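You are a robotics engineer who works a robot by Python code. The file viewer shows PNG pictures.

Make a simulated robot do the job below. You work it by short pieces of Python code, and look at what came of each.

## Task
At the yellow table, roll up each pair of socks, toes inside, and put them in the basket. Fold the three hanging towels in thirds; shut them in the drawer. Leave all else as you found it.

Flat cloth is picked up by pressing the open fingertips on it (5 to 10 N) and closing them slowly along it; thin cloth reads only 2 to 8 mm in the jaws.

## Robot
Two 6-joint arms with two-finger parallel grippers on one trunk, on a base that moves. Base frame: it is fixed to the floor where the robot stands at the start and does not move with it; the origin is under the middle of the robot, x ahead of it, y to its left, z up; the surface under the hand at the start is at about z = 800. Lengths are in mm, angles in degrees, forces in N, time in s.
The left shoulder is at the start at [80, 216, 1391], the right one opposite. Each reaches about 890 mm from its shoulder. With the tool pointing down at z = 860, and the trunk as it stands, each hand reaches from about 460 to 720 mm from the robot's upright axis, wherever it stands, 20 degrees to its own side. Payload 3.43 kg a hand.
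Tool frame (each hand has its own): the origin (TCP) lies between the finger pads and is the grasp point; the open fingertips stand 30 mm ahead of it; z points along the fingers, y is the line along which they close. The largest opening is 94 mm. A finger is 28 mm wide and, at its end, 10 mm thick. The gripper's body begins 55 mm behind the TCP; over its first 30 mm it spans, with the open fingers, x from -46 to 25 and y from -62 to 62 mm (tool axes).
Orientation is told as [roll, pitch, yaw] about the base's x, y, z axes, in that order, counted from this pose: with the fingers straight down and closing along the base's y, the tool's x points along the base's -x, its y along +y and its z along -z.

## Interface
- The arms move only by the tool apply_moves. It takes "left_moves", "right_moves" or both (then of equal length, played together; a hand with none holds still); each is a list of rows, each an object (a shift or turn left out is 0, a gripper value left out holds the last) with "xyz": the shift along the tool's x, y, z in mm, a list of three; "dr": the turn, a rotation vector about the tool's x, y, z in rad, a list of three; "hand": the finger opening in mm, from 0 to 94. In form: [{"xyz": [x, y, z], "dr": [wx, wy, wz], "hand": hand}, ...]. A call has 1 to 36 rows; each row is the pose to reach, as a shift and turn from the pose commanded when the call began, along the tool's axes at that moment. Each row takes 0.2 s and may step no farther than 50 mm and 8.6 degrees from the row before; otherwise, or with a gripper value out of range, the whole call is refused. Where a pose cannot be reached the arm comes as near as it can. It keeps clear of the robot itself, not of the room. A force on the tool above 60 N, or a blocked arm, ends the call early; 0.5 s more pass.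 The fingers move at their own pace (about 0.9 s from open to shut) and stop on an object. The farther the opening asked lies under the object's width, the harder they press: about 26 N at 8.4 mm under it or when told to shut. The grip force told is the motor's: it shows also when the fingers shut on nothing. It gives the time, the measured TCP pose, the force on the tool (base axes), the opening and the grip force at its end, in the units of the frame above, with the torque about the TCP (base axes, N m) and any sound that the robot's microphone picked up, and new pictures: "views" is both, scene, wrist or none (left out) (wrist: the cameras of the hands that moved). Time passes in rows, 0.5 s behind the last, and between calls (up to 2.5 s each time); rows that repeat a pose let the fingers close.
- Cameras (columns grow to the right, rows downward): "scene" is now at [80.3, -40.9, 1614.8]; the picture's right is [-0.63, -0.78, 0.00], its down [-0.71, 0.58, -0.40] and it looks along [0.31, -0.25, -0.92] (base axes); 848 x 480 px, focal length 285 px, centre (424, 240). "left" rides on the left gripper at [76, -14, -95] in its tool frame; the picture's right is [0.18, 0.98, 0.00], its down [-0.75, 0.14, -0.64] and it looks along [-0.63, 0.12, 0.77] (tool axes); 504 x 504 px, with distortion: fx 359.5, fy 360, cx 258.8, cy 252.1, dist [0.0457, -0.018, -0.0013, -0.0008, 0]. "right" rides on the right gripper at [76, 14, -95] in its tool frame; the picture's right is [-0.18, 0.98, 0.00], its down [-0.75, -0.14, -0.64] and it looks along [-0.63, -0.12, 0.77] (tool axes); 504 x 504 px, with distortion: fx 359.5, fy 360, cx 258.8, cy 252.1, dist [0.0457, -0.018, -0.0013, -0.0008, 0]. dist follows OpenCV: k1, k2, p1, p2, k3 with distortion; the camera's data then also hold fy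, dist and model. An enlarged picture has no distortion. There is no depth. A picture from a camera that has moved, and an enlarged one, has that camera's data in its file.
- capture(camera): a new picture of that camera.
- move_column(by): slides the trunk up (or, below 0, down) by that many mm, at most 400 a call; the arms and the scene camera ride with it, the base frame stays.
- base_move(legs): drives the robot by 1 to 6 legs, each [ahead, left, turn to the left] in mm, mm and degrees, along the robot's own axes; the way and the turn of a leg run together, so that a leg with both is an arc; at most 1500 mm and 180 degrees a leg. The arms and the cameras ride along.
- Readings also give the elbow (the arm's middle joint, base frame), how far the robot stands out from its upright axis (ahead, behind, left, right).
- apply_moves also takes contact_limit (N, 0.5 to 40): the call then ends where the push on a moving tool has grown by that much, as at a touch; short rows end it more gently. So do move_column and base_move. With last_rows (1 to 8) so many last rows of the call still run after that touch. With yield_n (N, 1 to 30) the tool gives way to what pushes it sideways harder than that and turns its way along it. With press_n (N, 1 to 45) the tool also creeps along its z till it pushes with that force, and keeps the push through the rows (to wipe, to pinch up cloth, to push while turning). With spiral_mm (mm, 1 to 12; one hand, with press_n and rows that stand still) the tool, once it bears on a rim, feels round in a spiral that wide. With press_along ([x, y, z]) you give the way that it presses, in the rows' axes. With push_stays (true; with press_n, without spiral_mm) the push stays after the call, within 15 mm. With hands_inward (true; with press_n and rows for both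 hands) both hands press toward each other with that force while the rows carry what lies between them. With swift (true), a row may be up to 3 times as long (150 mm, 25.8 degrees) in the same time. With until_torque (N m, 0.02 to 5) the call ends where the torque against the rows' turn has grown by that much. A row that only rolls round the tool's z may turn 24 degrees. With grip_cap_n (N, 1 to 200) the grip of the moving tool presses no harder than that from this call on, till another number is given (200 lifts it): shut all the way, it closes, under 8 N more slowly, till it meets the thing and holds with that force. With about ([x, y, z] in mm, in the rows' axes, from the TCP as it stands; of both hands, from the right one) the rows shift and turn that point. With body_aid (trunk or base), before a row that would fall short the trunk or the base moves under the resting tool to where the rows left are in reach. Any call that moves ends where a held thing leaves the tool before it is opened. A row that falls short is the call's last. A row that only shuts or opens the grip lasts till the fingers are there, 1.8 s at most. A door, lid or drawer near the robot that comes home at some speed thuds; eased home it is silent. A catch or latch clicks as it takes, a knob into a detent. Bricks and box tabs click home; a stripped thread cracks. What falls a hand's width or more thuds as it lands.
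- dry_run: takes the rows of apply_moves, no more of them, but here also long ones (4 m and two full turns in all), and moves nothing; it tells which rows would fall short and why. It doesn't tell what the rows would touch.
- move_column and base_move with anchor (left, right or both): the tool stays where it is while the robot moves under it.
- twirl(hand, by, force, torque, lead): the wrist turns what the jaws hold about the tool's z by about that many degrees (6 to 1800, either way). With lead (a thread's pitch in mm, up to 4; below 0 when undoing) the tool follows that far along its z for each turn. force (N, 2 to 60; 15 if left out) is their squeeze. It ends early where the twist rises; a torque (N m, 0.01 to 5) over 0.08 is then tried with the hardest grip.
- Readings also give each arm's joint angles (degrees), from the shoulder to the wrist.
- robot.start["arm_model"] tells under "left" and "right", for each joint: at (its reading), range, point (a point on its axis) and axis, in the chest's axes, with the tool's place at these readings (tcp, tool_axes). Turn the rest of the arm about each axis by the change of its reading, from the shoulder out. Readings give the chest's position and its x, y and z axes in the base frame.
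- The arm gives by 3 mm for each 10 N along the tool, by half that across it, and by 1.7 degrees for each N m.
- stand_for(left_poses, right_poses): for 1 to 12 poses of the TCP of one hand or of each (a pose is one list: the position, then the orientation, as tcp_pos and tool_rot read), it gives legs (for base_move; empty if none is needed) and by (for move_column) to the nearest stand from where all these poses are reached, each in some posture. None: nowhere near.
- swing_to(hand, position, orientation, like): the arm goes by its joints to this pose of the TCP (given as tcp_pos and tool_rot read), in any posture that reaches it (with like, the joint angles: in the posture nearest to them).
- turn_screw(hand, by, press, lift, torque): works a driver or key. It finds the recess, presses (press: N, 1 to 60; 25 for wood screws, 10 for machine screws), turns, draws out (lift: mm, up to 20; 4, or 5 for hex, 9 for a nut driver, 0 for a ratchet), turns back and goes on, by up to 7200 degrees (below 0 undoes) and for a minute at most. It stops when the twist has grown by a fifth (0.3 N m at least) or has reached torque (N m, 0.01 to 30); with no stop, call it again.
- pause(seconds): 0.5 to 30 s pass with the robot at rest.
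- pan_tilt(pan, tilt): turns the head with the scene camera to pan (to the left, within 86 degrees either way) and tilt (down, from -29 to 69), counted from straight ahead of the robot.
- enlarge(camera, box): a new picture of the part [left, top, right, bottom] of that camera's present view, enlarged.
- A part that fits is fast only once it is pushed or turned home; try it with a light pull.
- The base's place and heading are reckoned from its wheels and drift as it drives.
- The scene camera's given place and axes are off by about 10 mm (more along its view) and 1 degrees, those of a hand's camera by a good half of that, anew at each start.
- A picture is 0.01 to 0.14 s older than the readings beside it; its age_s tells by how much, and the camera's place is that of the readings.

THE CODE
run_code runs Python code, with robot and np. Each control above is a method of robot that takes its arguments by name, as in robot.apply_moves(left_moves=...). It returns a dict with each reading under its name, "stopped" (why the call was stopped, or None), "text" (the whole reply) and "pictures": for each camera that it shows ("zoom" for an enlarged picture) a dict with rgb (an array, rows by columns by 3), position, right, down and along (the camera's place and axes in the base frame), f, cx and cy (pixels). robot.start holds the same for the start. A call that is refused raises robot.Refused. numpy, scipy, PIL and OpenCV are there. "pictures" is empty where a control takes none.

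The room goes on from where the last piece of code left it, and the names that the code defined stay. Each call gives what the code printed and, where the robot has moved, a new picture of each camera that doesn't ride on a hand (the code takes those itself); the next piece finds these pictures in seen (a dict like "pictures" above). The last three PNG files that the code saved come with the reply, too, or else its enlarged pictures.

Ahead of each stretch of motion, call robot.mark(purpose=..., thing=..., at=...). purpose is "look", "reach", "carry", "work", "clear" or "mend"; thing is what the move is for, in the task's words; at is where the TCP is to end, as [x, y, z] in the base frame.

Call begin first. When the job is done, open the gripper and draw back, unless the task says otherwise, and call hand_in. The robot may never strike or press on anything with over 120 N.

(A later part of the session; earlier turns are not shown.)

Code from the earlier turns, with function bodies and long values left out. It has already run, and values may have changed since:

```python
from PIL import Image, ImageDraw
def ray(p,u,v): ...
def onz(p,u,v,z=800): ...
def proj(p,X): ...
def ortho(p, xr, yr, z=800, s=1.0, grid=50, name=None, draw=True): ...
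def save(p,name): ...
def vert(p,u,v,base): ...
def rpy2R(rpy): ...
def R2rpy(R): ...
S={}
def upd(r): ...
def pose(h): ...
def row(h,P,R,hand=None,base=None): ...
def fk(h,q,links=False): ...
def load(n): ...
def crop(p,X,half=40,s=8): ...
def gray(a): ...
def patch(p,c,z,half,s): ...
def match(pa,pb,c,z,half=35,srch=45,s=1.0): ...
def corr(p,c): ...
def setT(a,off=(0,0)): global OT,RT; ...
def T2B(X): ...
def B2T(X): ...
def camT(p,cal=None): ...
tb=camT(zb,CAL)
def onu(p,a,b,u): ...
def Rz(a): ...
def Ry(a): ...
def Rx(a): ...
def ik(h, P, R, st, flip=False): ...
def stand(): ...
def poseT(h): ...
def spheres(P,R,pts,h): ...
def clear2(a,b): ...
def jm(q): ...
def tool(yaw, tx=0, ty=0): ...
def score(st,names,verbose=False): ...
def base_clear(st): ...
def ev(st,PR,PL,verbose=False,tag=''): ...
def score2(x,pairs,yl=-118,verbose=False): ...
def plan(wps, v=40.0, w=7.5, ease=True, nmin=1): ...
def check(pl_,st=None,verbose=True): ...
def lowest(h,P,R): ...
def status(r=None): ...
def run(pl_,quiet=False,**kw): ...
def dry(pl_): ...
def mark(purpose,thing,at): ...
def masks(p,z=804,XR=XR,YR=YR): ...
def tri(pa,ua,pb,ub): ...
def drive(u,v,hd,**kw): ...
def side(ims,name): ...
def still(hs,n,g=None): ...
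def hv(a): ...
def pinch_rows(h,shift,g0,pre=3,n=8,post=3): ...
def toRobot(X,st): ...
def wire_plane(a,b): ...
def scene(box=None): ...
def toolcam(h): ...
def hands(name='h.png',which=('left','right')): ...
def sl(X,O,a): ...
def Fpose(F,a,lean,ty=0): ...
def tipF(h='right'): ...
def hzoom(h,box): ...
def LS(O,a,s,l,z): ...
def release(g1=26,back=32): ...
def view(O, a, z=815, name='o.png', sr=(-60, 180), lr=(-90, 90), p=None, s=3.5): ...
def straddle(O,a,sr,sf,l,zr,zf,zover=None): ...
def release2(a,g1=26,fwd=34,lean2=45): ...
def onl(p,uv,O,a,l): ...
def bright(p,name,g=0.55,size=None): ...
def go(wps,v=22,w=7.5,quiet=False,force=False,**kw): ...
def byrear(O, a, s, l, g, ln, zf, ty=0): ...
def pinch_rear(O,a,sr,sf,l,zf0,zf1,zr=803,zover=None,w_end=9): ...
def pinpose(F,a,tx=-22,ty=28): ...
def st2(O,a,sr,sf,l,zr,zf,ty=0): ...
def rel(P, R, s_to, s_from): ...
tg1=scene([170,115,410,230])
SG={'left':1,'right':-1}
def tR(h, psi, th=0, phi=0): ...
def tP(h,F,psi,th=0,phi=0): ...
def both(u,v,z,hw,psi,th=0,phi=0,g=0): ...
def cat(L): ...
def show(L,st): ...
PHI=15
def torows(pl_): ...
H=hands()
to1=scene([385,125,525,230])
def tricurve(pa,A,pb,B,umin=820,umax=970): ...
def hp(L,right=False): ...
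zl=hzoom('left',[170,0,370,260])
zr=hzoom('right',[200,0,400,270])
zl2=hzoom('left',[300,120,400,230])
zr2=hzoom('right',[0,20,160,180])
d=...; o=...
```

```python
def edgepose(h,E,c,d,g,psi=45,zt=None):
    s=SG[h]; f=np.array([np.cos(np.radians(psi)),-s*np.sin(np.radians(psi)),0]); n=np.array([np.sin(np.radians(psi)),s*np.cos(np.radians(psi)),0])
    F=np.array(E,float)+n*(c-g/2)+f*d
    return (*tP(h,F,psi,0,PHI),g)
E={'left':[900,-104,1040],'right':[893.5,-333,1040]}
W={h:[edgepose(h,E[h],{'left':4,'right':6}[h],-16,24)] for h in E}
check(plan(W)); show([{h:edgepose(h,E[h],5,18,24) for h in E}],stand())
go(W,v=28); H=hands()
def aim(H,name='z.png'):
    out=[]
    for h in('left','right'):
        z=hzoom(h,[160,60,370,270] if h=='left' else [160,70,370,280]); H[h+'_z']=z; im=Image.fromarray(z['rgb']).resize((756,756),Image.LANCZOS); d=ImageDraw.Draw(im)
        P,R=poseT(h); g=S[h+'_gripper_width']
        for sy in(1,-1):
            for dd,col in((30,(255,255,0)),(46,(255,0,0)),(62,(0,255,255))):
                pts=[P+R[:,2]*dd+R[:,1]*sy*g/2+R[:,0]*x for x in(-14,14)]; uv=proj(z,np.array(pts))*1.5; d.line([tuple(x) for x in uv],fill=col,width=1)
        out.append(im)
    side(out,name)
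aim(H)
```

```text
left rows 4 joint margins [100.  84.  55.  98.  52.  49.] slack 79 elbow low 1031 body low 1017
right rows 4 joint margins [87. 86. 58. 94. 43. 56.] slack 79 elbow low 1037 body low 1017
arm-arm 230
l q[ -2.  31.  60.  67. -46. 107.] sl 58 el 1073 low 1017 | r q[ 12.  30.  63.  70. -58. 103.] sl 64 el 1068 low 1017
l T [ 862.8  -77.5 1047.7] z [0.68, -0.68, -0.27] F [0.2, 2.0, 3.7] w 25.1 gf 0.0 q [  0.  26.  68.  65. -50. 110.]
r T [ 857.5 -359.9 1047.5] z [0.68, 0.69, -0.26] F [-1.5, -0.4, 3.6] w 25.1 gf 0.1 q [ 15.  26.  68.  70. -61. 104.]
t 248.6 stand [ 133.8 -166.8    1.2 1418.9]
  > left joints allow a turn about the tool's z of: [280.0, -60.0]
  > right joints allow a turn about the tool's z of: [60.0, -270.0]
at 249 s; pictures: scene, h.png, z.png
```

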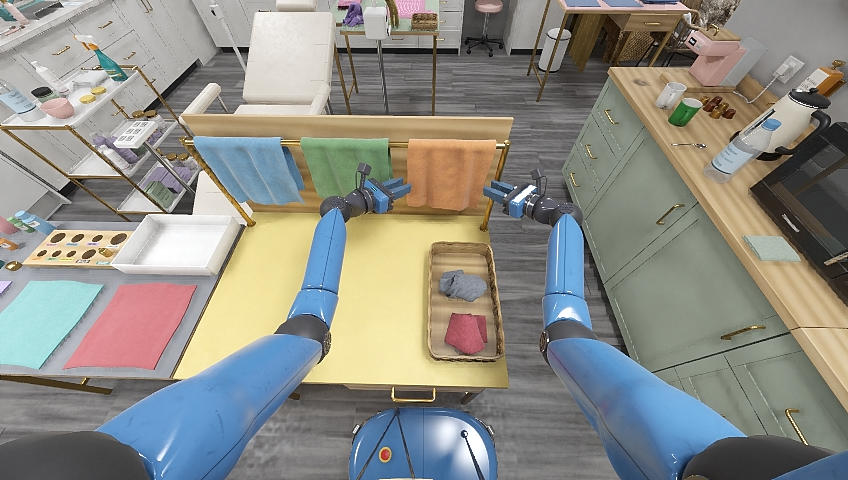

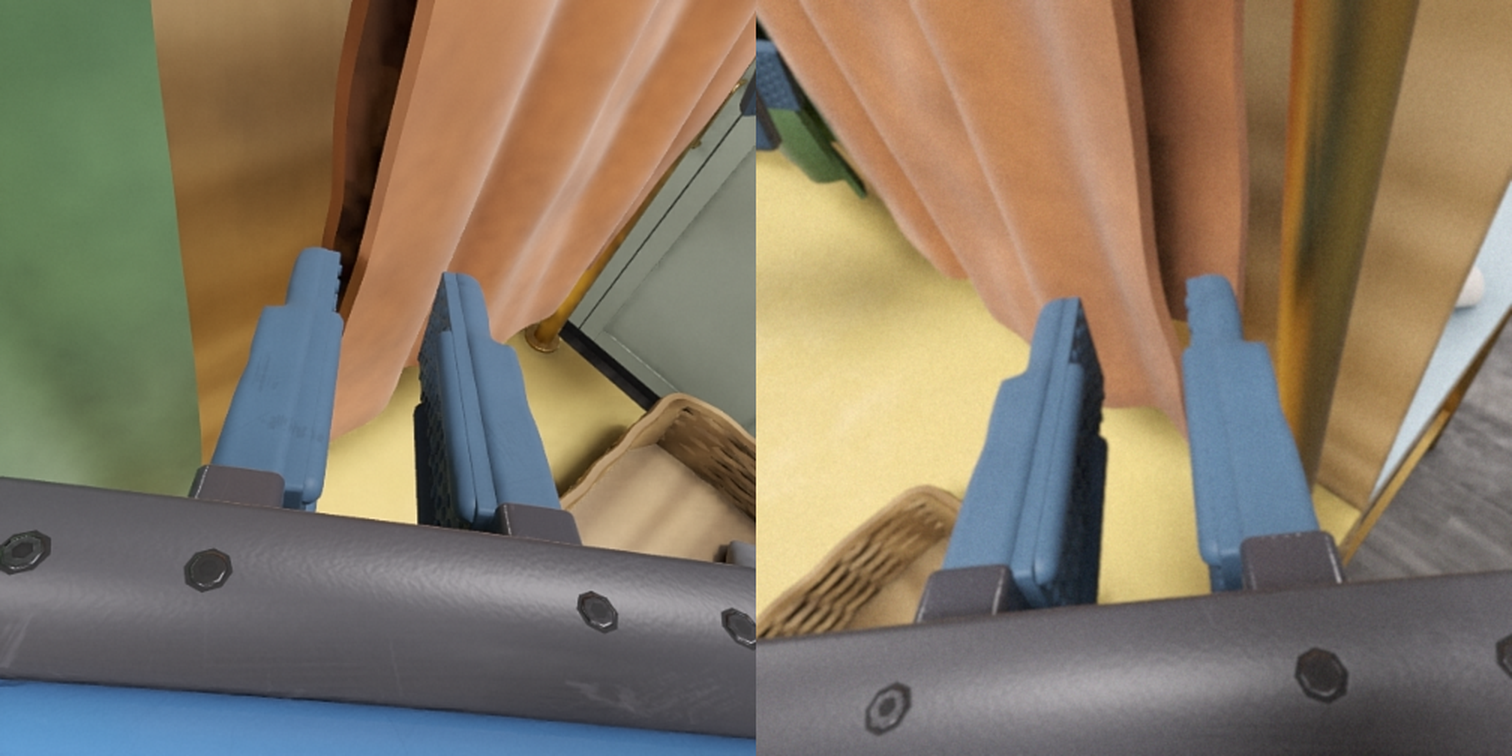

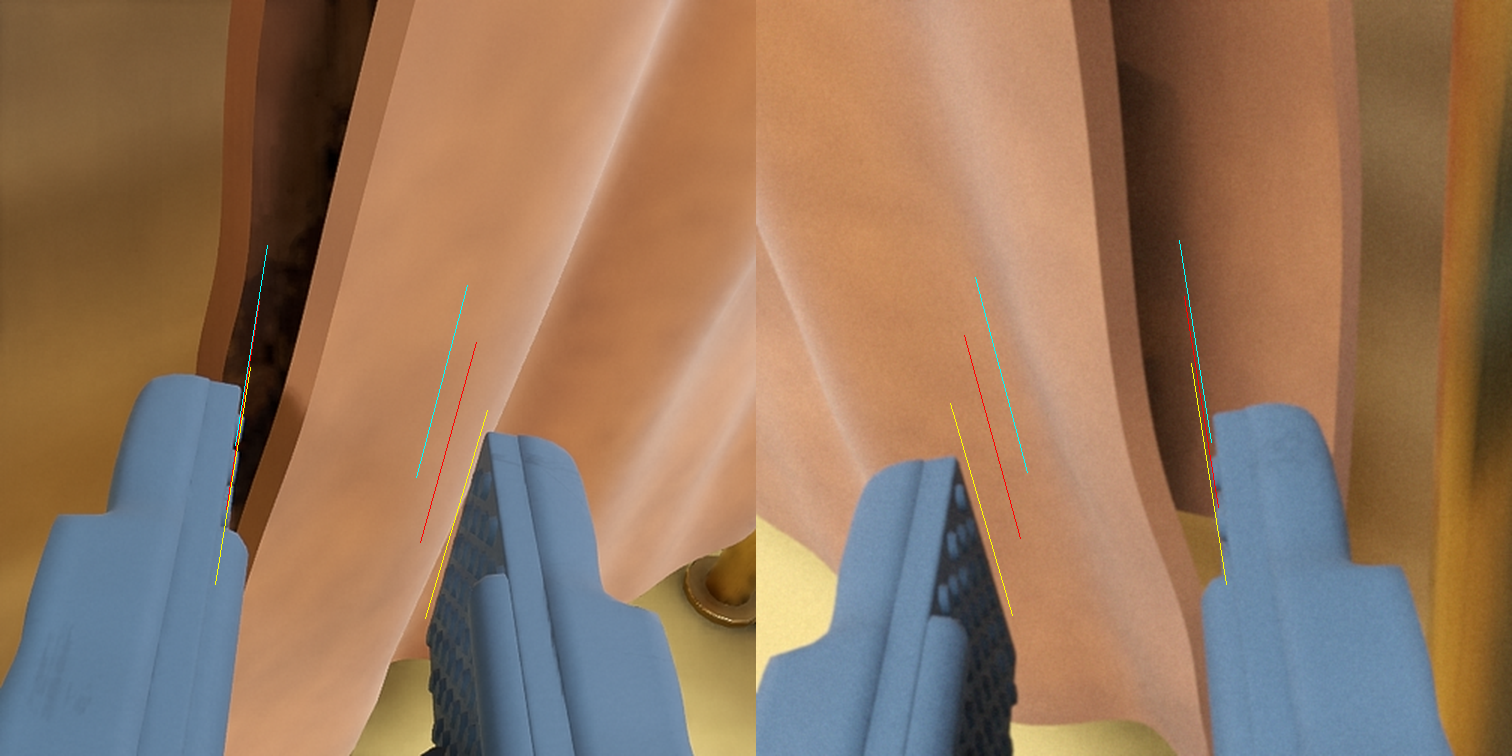

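```python
print('back hem',[onu(H['right_z'],(1190-756)/1.5,512/1.5,u_).round(0) for u_ in(920,928,936)],'front hem',onu(H['right_z'],(1100-756)/1.5,722/1.5,895).round(0))
cc={'left':2.7,'right':5}
L={h:[edgepose(h,E[h],cc[h],d,24) for d in(-7,3,12,17)] for h in E}
for h in E:
    L[h]+=[edgepose(h,E[h],cc[h]-2,18,16)]+[(*edgepose(h,E[h],cc[h]-7,18,5)[:2],0)]*4
run(L); H=hands()
```

```text
back hem [array([ 920., -306.,  977.]), array([ 928., -297.,  963.]), array([ 936., -288.,  950.])] front hem [ 895. -297.  933.]
l T [ 887.7 -101.5 1047.2] z [0.68, -0.69, -0.25] F [1.8, 2.8, 1.2] w 2.4 gf 26.4 q [ -3.  32.  60.  68. -46. 106.]
r T [ 882.7 -337.8 1048.1] z [0.68, 0.68, -0.26] F [-1.7, -0.1, 1.5] w 2.9 gf 25.9 q [ 12.  30.  63.  70. -58. 104.]
t 251.5 stand [ 133.8 -166.8    1.2 1418.9]
  > left_mean force: [1.59, 2.8, 1.24]
  > right_mean force: [-1.77, -0.11, 1.49]
  > left joints allow a turn about the tool's z of: [280.0, -60.0]
  > right joints allow a turn about the tool's z of: [70.0, -270.0]
at 253 s; pictures: scene, h.png
```

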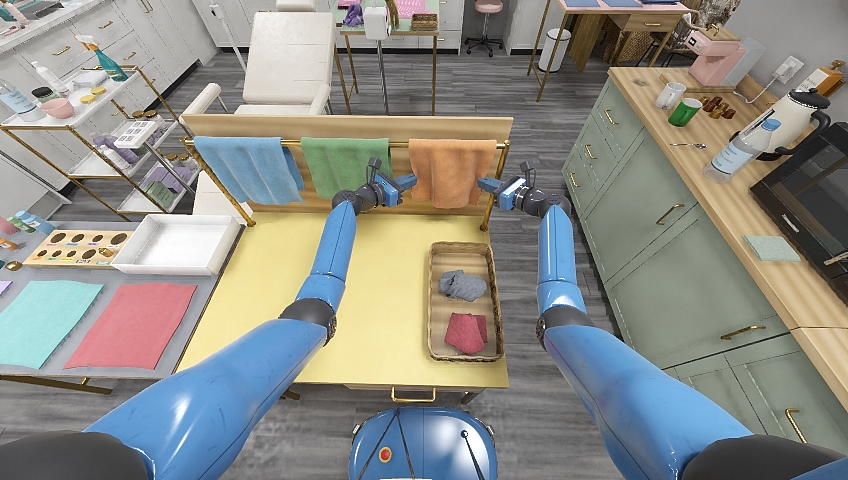

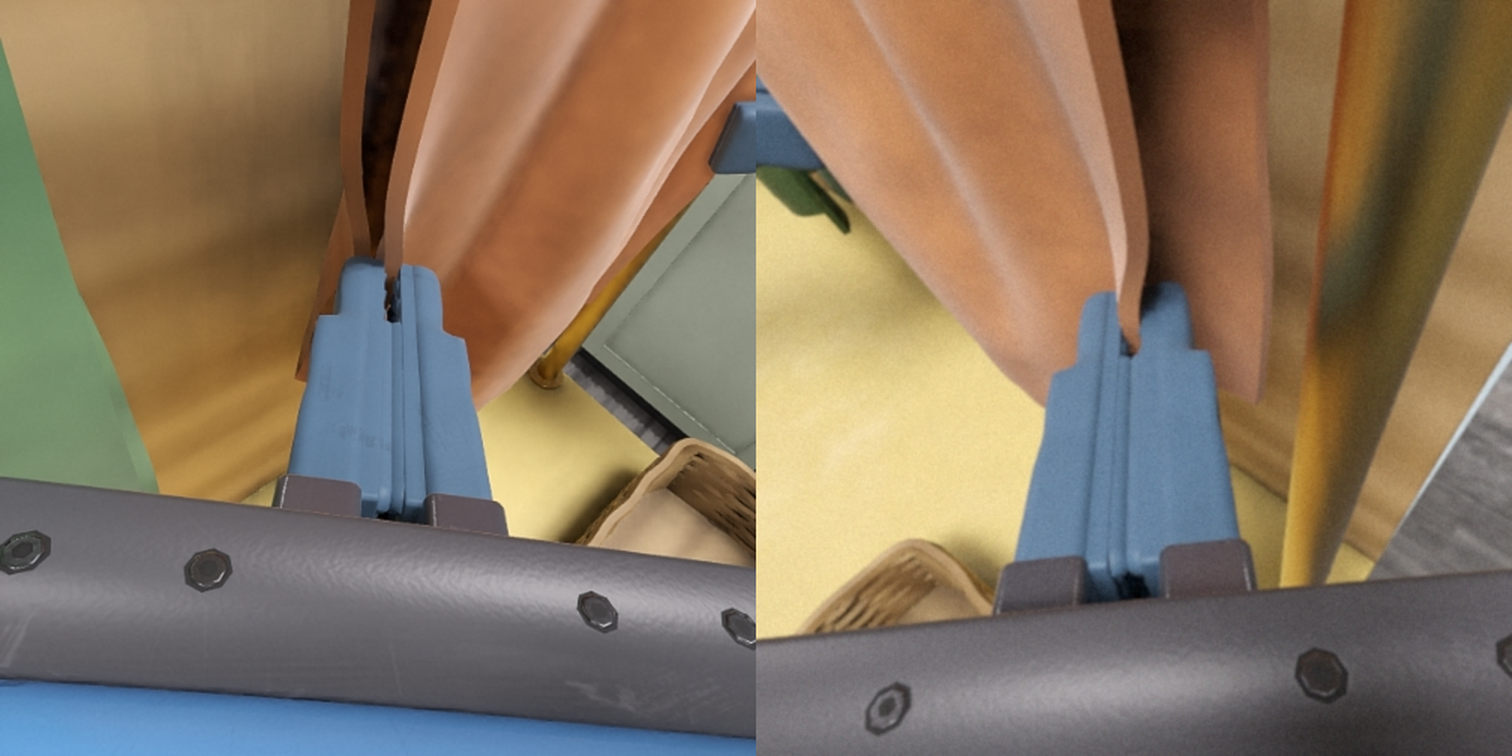

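```python
zl=hzoom('left',[205,130,315,240]); zr=hzoom('right',[195,150,305,260])
ims=[]
for h,z in(('left',zl),('right',zr)):
    im=Image.fromarray((255*(z['rgb']/255.)**0.7).astype(np.uint8)).resize((756,756),Image.LANCZOS); d=ImageDraw.Draw(im); P,R=poseT(h)
    for dd in(30,20,10,0):
        uv=proj(z,np.array([P+R[:,2]*dd+R[:,1]*y+R[:,0]*11 for y in(-14,-8)]))*1.5; d.line([tuple(x) for x in uv],fill=(255,255,0)); d.text(tuple(uv[0]),str(30-dd),fill=(255,255,0))
    ims.append(im)
side(ims,'z.png')
to2=scene([385,125,525,230]); Image.fromarray(to2['rgb']).save('t1.png')
print('back corner R',[onu(H['right'],(1256-756)/1.5,402/1.5,u_).round(0) for u_ in(920,928,936)],'L',[onu(H['left'],297/1.5,378/1.5,u_).round(0) for u_ in(915,922,930)])
```

```text
back corner R [array([ 920., -342.,  998.]), array([ 928., -336.,  982.]), array([ 936., -330.,  967.])] L [array([ 915., -100., 1013.]), array([ 922., -107.,  999.]), array([ 930., -114.,  983.])]
at 257 s; pictures: z.png, t1.png
```

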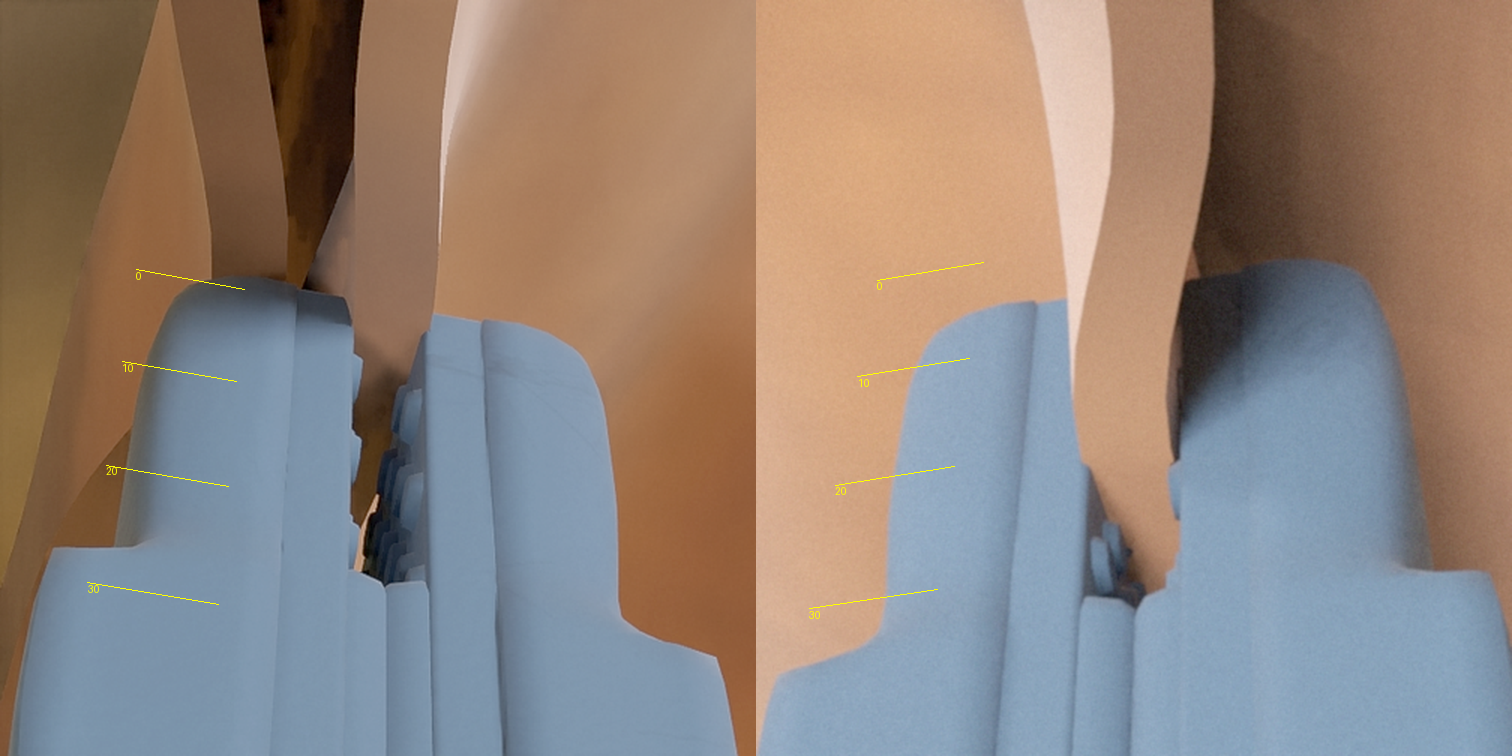

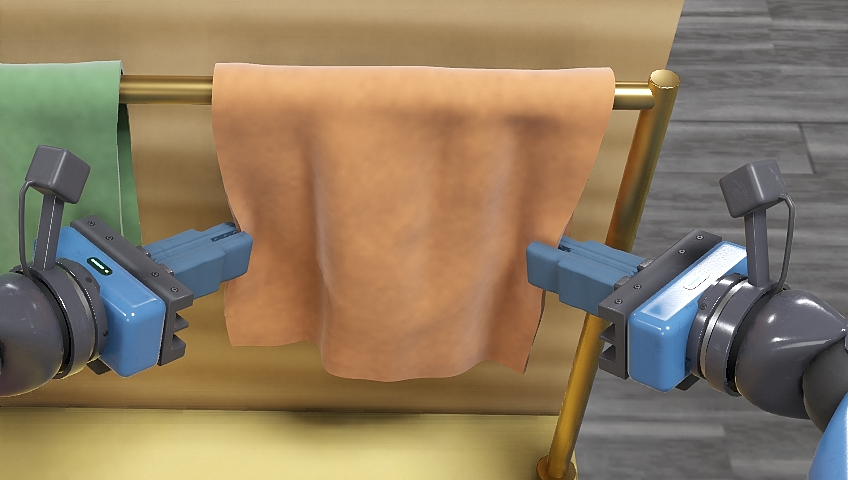

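```python
mark('mend','orange towel',[888,-101,1047])
L={'left':[edgepose('left',E['left'],-1,18,14),edgepose('left',E['left'],1,18,18),edgepose('left',E['left'],1,18,18)]}
run(L,quiet=True); H=hands(which=('left',)); to2=scene([385,125,525,230]); Image.fromarray(to2['rgb']).save('t1.png')
```

```text
at 260 s; pictures: scene, h.png, t1.png
```

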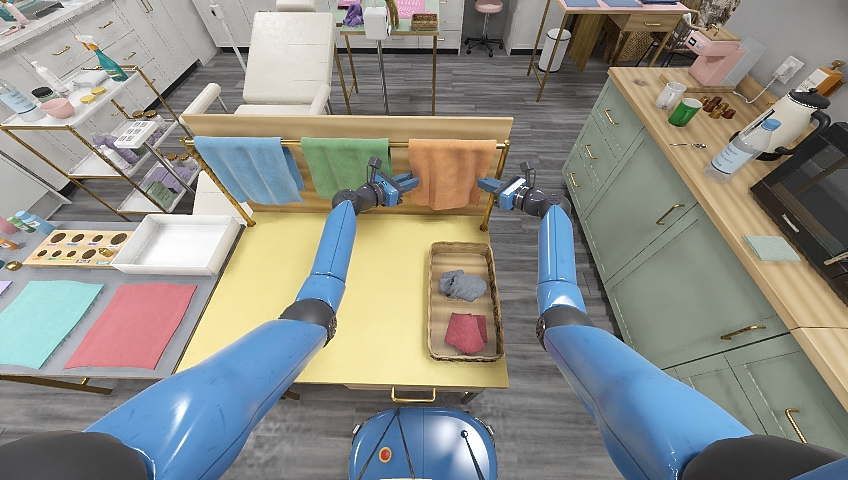

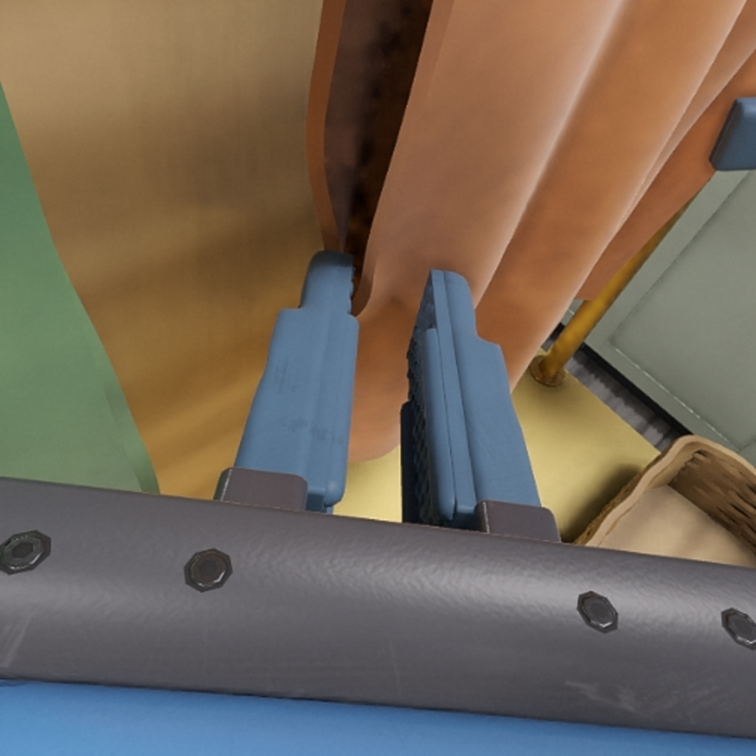

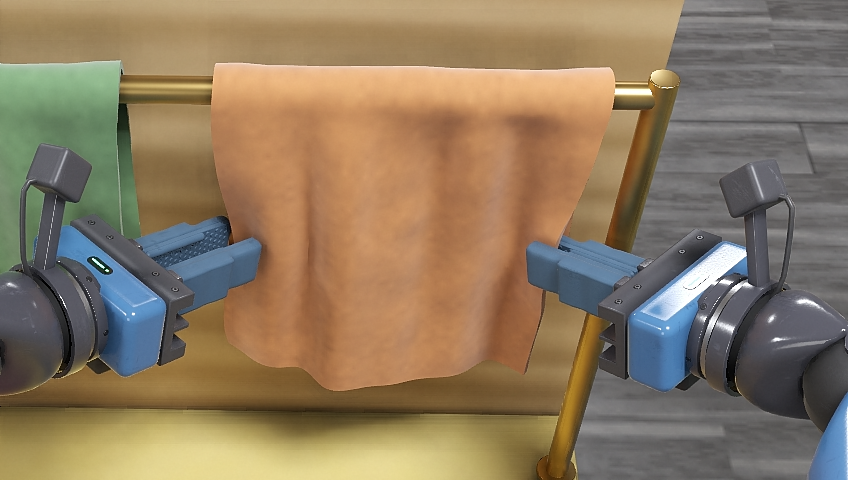

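```python
L={'left':[edgepose('left',E['left'],6,18,23,psi=49),edgepose('left',E['left'],10,18,26,psi=54),edgepose('left',E['left'],10,18,26,psi=54)]}
run(L,quiet=True); H=hands(which=('left',)); to2=scene([385,125,525,230]); Image.fromarray(to2['rgb']).save('t1.png')
```

```text
at 263 s; pictures: scene, h.png, t1.png
```

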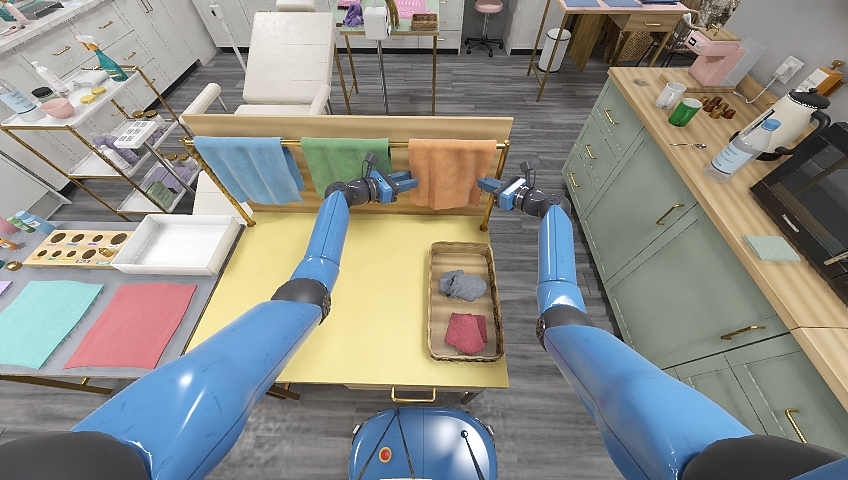

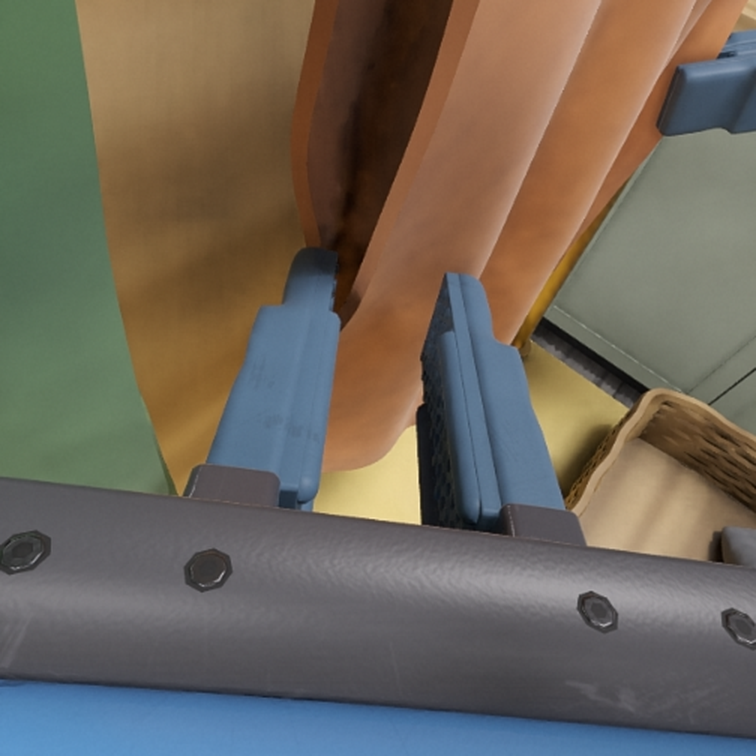

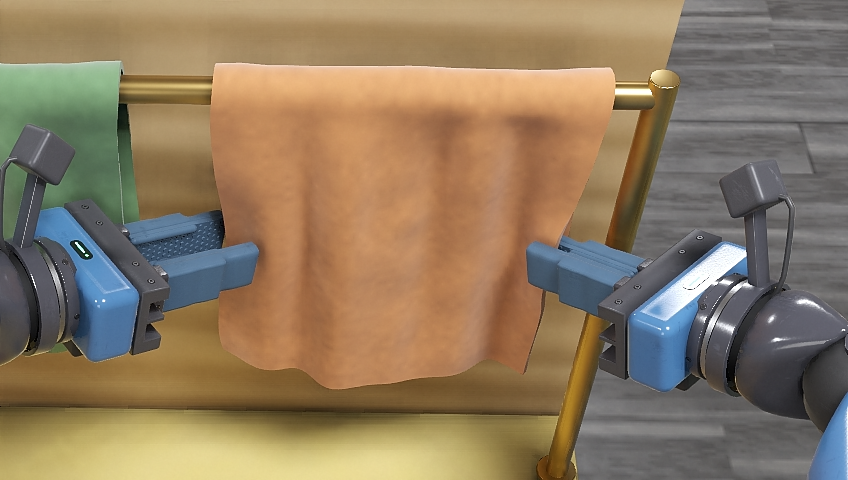

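```python
X=tricurve(to2,[(219,190),(224,225),(224,250)],H['left'],hp([(452,50),(415,150),(380,240),(352,305),(338,325)])); print(X)
P,R=poseT('left'); print([((x[:3]-tipF('left'))@R).round(0) for x in X])
```

```text
[[ 906.  -113.  1086.     0.3]
 [ 912.  -114.  1052.     0.2]
 [ 916.  -113.  1026.     4.5]]
[array([ 42.,  -3., -19.]), array([11., -7., -6.]), array([-14., -11.,   3.])]
at 263 s; pictures: none, as the robot has not moved
```

```python
L={'left':[edgepose('left',E['left'],9,20,35,psi=54),edgepose('left',E['left'],9,21,42,psi=54),edgepose('left',E['left'],9,21,42,psi=54)]}
run(L,quiet=True); H=hands(which=('left',)); to2=scene([385,125,525,230]); Image.fromarray(to2['rgb']).save('t1.png')
```

```text
at 265 s; pictures: scene, h.png, t1.png
```

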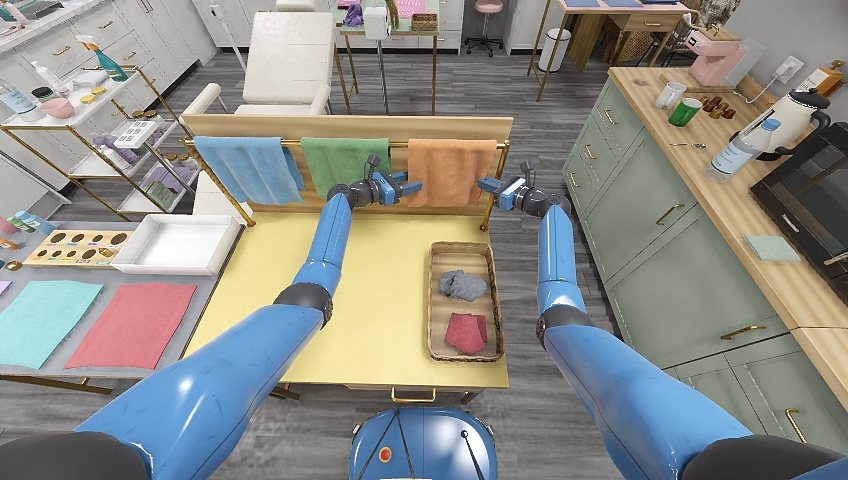

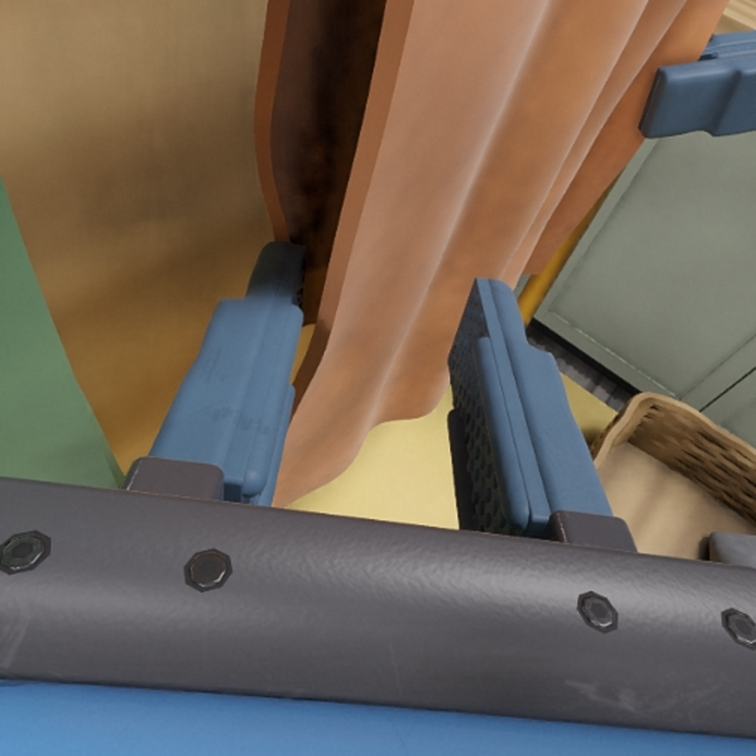

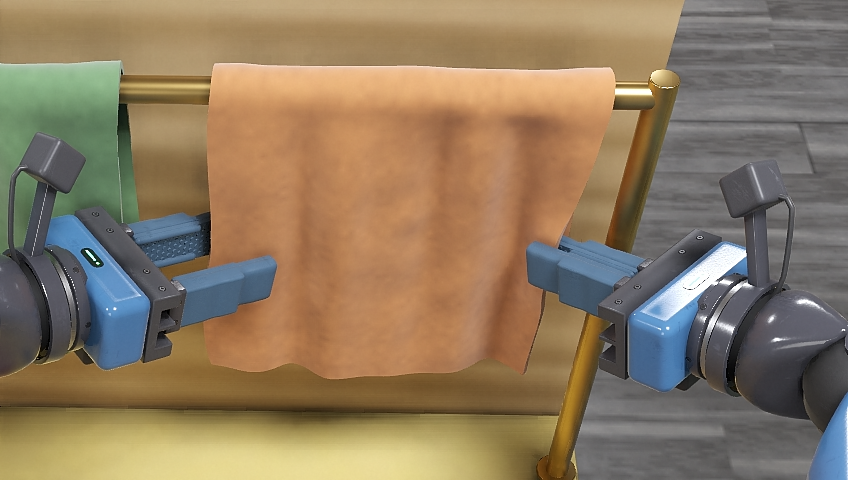

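```python
L={'left':[edgepose('left',E['left'],c,20,g,psi=54) for c,g in((1,32),(-7,22),(-13,13))]+[(*edgepose('left',E['left'],-18,20,3,psi=54)[:2],0)]*4}
run(L); H=hands(); to2=scene([385,125,525,230]); Image.fromarray(to2['rgb']).save('t1.png'); print(tipF('left'),tipF('right'))
```

```text
l T [ 879.4 -108.3 1048.1] z [0.56, -0.78, -0.27] F [0.5, 1.7, 0.9] w 3.2 gf 25.7 q [ -1.  35.  54.  72. -56. 100.]
r T [ 883.  -337.8 1047.8] z [0.68, 0.68, -0.26] F [-1.6, 0.2, 1.1] w 2.9 gf 26.0 q [ 12.  30.  62.  70. -58. 103.]
t 267.7 stand [ 133.8 -166.8    1.2 1418.9]
  > left_mean force: [0.49, 1.68, 0.95]
  > right_mean force: [-1.52, 0.17, 1.05]
  > left joints allow a turn about the tool's z of: [270.0, -70.0]
[ 896.3 -131.8 1040.1] [ 903.5 -317.4 1039.9]
at 268 s; pictures: scene, h.png, t1.png
```

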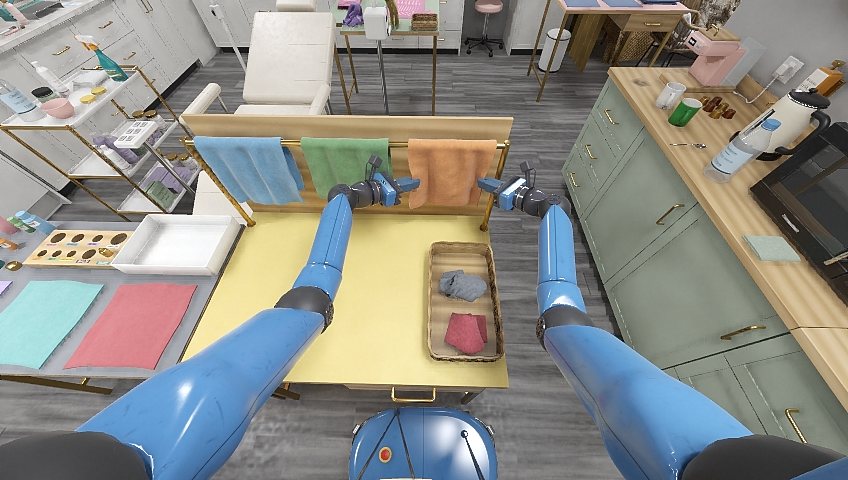

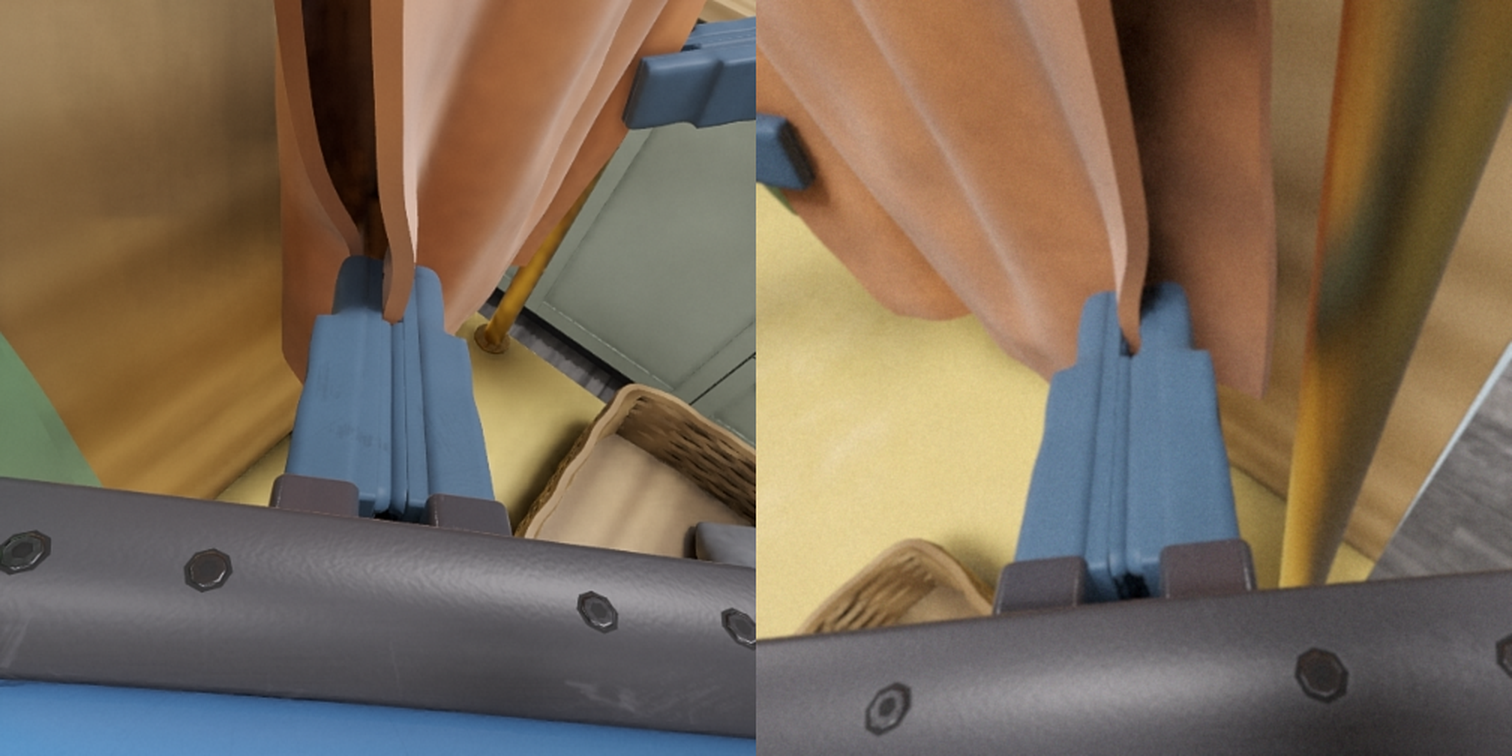

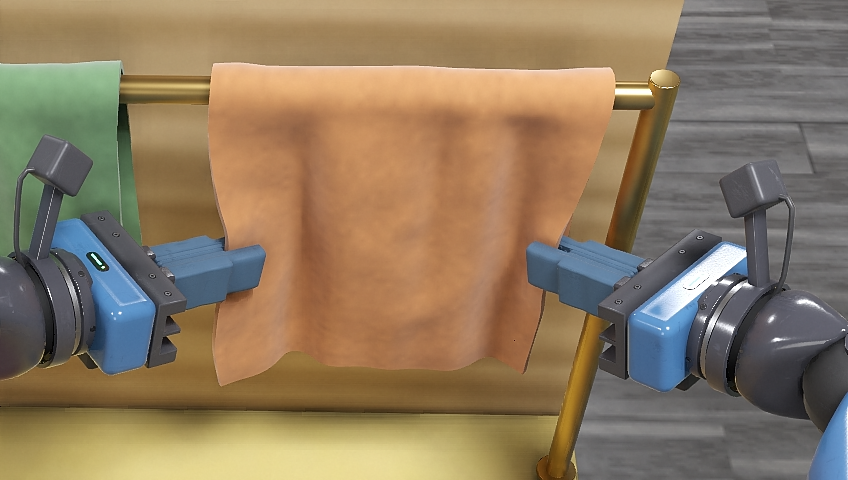

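```python
vc=-224
mark('carry','orange towel off the rail',[625,-224,1290])
L=[both(855,vc,1058,95,58,0,PHI),both(800,vc,1130,96,68,0,PHI),both(730,vc,1240,96,75,0,PHI),both(665,vc,1290,96,76,0,PHI),both(620,vc,1290,96,76,0,PHI)]
show(L,stand()); pl_=plan(cat(L),v=30); check(pl_)
go(cat(L),v=30); H=hands(); to2=scene([370,115,580,300]); Image.fromarray(to2['rgb']).save('t1.png')
```

```text
l q[  0.  29.  68.  69. -63. 106.] sl 78 el 1063 low 1035 | r q[ 15.  30.  66.  73. -74. 101.] sl 72 el 1068 low 1035
l q[  2.  27.  84.  69. -79. 115.] sl 128 el 1057 low 1107 | r q[ 18.  29.  81.  74. -90. 110.] sl 117 el 1064 low 1107
l q[  4.  28. 104.  72. -93. 133.] sl 205 el 1061 low 1217 | r q[  20.   30.  100.   81. -103.  129.] sl 189 el 1069 low 1217
l q[  5.  26. 119.  75. -98. 146.] sl 275 el 1055 low 1267 | r q[  23.   28.  115.   87. -107.  142.] sl 255 el 1062 low 1267
l q[  5.  21. 128.  76. -99. 150.] sl 319 el 1040 low 1267 | r q[  26.   24.  124.   91. -108.  146.] sl 296 el 1047 low 1267
left rows 15 joint margins [102.  87.  19.  88.  16.  22.] slack 55 elbow low 1040 body low 1021
right rows 15 joint margins [81. 90. 23. 73.  7. 26.] slack 66 elbow low 1047 body low 1021
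arm-arm 178
l T [ 611.8  -99.2 1295.9] z [0.24, -0.94, -0.26] F [1.7, -0.8, -0.4] w 3.1 gf 25.7 q [  6.  21. 129.  76. -99. 150.]
r T [ 612.7 -347.4 1297.4] z [0.24, 0.94, -0.26] F [-1.8, -0.6, 3.4] w 2.9 gf 26.3 q [  26.   24.  124.   91. -108.  147.]
t 271.8 stand [ 134.1 -166.8    1.2 1418.9]
  > left joints allow a turn about the tool's z of: [320.0, -20.0]
  > right joints allow a turn about the tool's z of: [20.0, -310.0]
at 274 s; pictures: scene, h.png, t1.png
```

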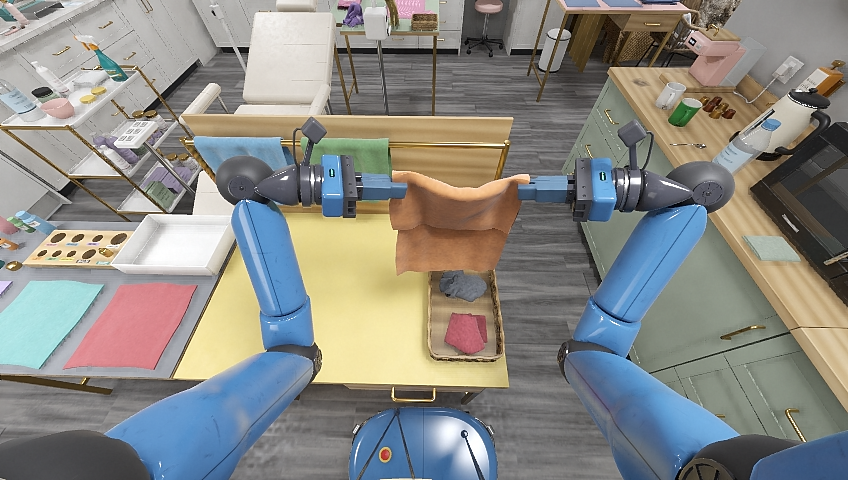

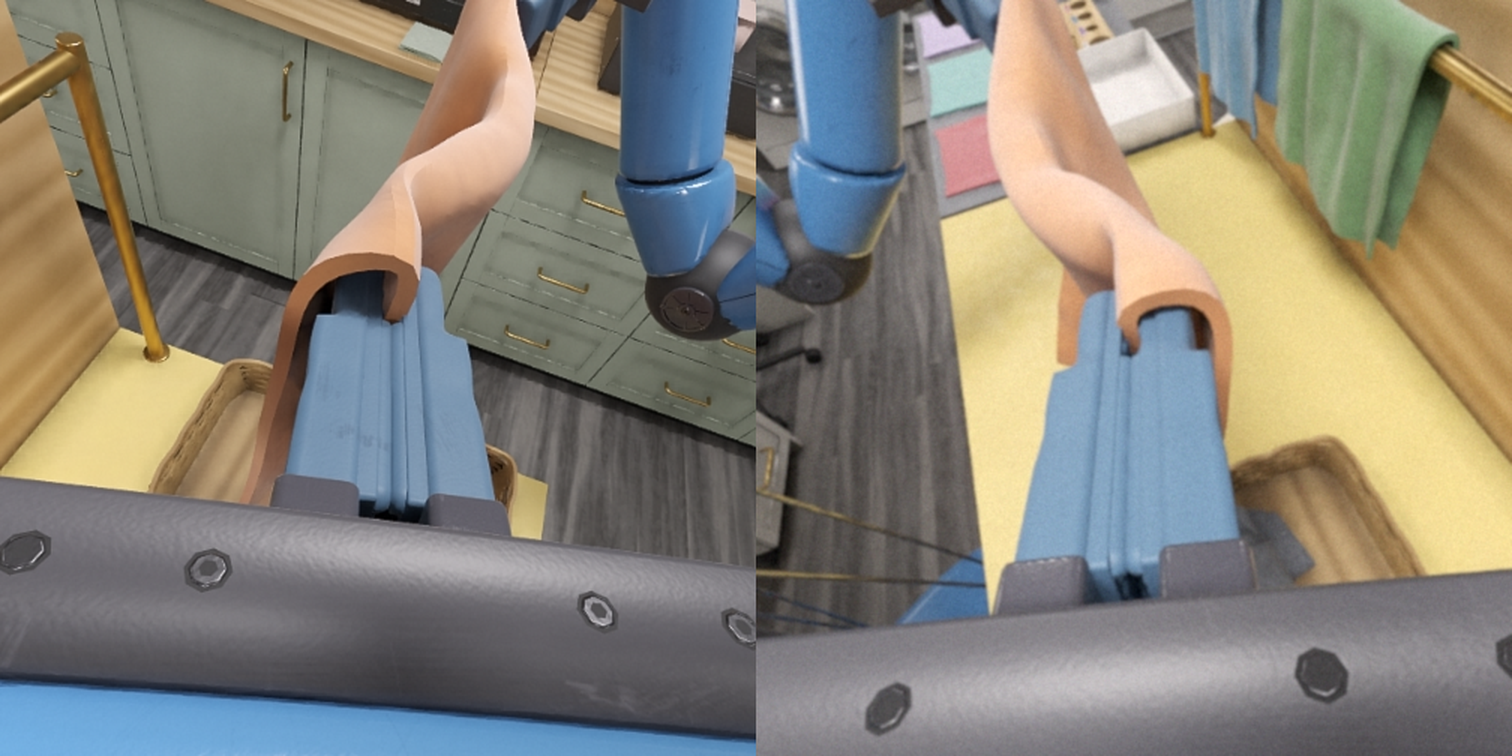

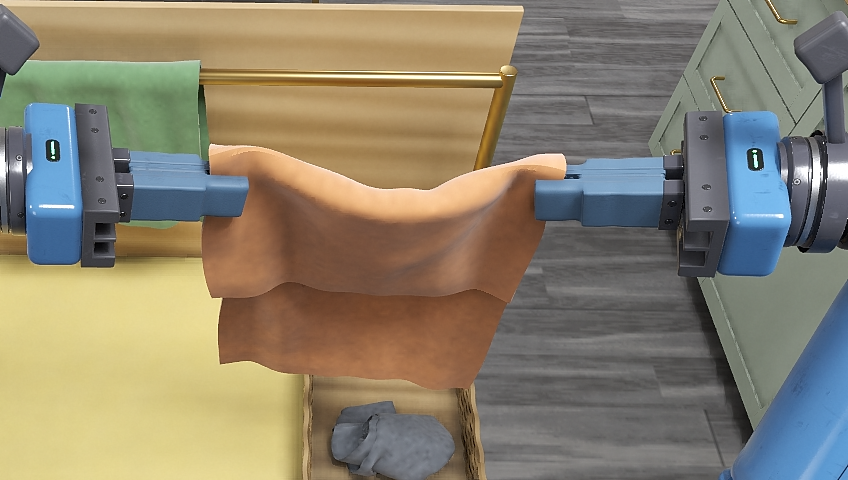

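```python
print([onu(to2,*uv,u_).round(0) for uv,u_ in(((219,362),632),((468,388),632),((210,298),612),((510,303),612),((400,190),615))])
mark('carry','orange towel to the table',[612,60,1130])
for f in np.linspace(0,1,5): print(int(base_clear(np.array(stand()[:3])*(1-f)+np.array([182,60,0])*f)),end=' ')
r=drive(182,60,0)
r=upd(robot.move_column(by=-100)); status(r)
p=scene(); ortho(p,(340,1000),(-430,560),z=800,s=1.0,name='o2.png')
```

```text
[array([ 632.,  -92., 1051.]), array([ 632., -331., 1015.]), array([ 612.,  -97., 1179.]), array([ 612., -328., 1182.]), array([ 615., -230., 1297.])]
20 34 60 95 133 l T [ 659.8  117.9 1295.9] z [0.22, -0.94, -0.26] F [0.3, 1.1, 1.6] w 3.1 gf 26.2 q [  6.  21. 129.  76. -99. 149.]
r T [ 656.8 -130.4 1297.8] z [0.25, 0.93, -0.27] F [-2.2, -0.8, 2.6] w 2.9 gf 25.4 q [  26.   24.  124.   90. -108.  146.]
t 276.9 stand [ 180.8   57.8    0.8 1418.9]
l T [ 659.   115.3 1196.5] z [0.22, -0.94, -0.26] F [-0.6, 1.5, 1.2] w 3.1 gf 25.4 q [  6.  21. 129.  76. -99. 149.]
r T [ 656.1 -132.8 1197.8] z [0.25, 0.93, -0.26] F [-1.7, 0.2, 3.4] w 2.9 gf 25.9 q [  26.   24.  124.   90. -108.  146.]
t 279.1 stand [ 180.3   55.2    0.8 1319.3]
at 280 s; pictures: scene, o2.png
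```

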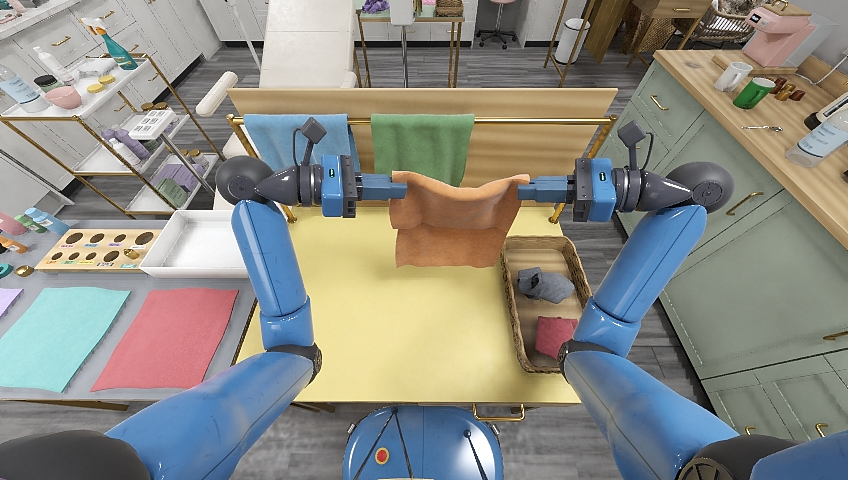

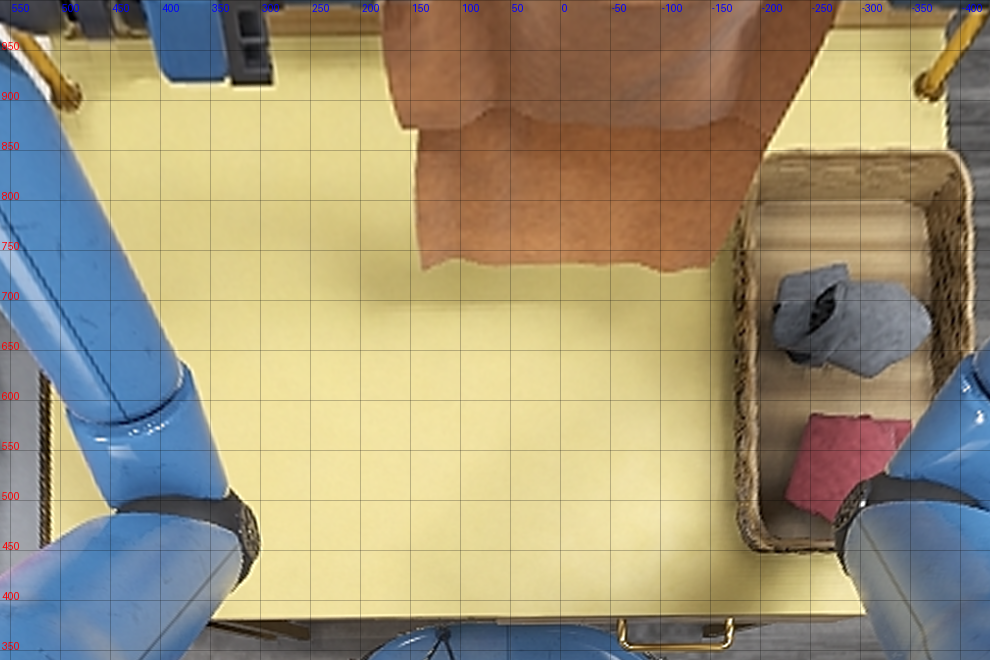

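```python
vc=62
mark('work','orange towel, fold in thirds',[770,vc,938])
L=[both(615,35,1160,99,74,0,PHI),both(596,vc,1118,100,73,0,PHI),both(615,vc,1085,100,74,0,PHI),both(665,vc,1042,100,76,0,PHI),both(725,vc,985,100,80,0,PHI),both(776,vc,932,100,84,0,PHI)]
L2=[both(745,vc,925,100,92,-18,PHI),both(705,vc,908,100,102,-40,PHI),both(668,vc,873,100,114,-63,PHI),both(645,vc,826,100,125,-86,PHI)]
show(L+L2,stand()); pl_=plan(cat(L),v=20); check(pl_)
go(cat(L),v=20); H=hands(); to2=scene([330,190,530,340]); Image.fromarray(to2['rgb']).save('t1.png')
```

```text
Traceback (most recent call last):
  File "code137", line 5, in <module>
    show(L+L2,stand()); pl_=plan(cat(L),v=20); check(pl_)
    ~~~~^^^^^^^^^^^^^^
  File "code117", line 17, in show
    q,pts,slk=ik(h,*k[h][:2],st); o.append('%s q%s sl %d el %d low %d'%(h[0],q.round(0),slk,pts[1][2]-55,lowest(h,*k[h][:2])))
              ~~^^^^^^^^^^^^^^^^
  File "code16", line 14, in ik
    yaw=np.degrees(np.arctan2(d[1],d[0])); rr=np.hypot(d[0],d[1]); D=np.hypot(rr,d[2]); slack=L1+L2-D
                                                                                              ~~^~~
TypeError: unsupported operand type(s) for +: 'float' and 'dict'
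at 280 s; pictures: none, as the robot has not moved
```

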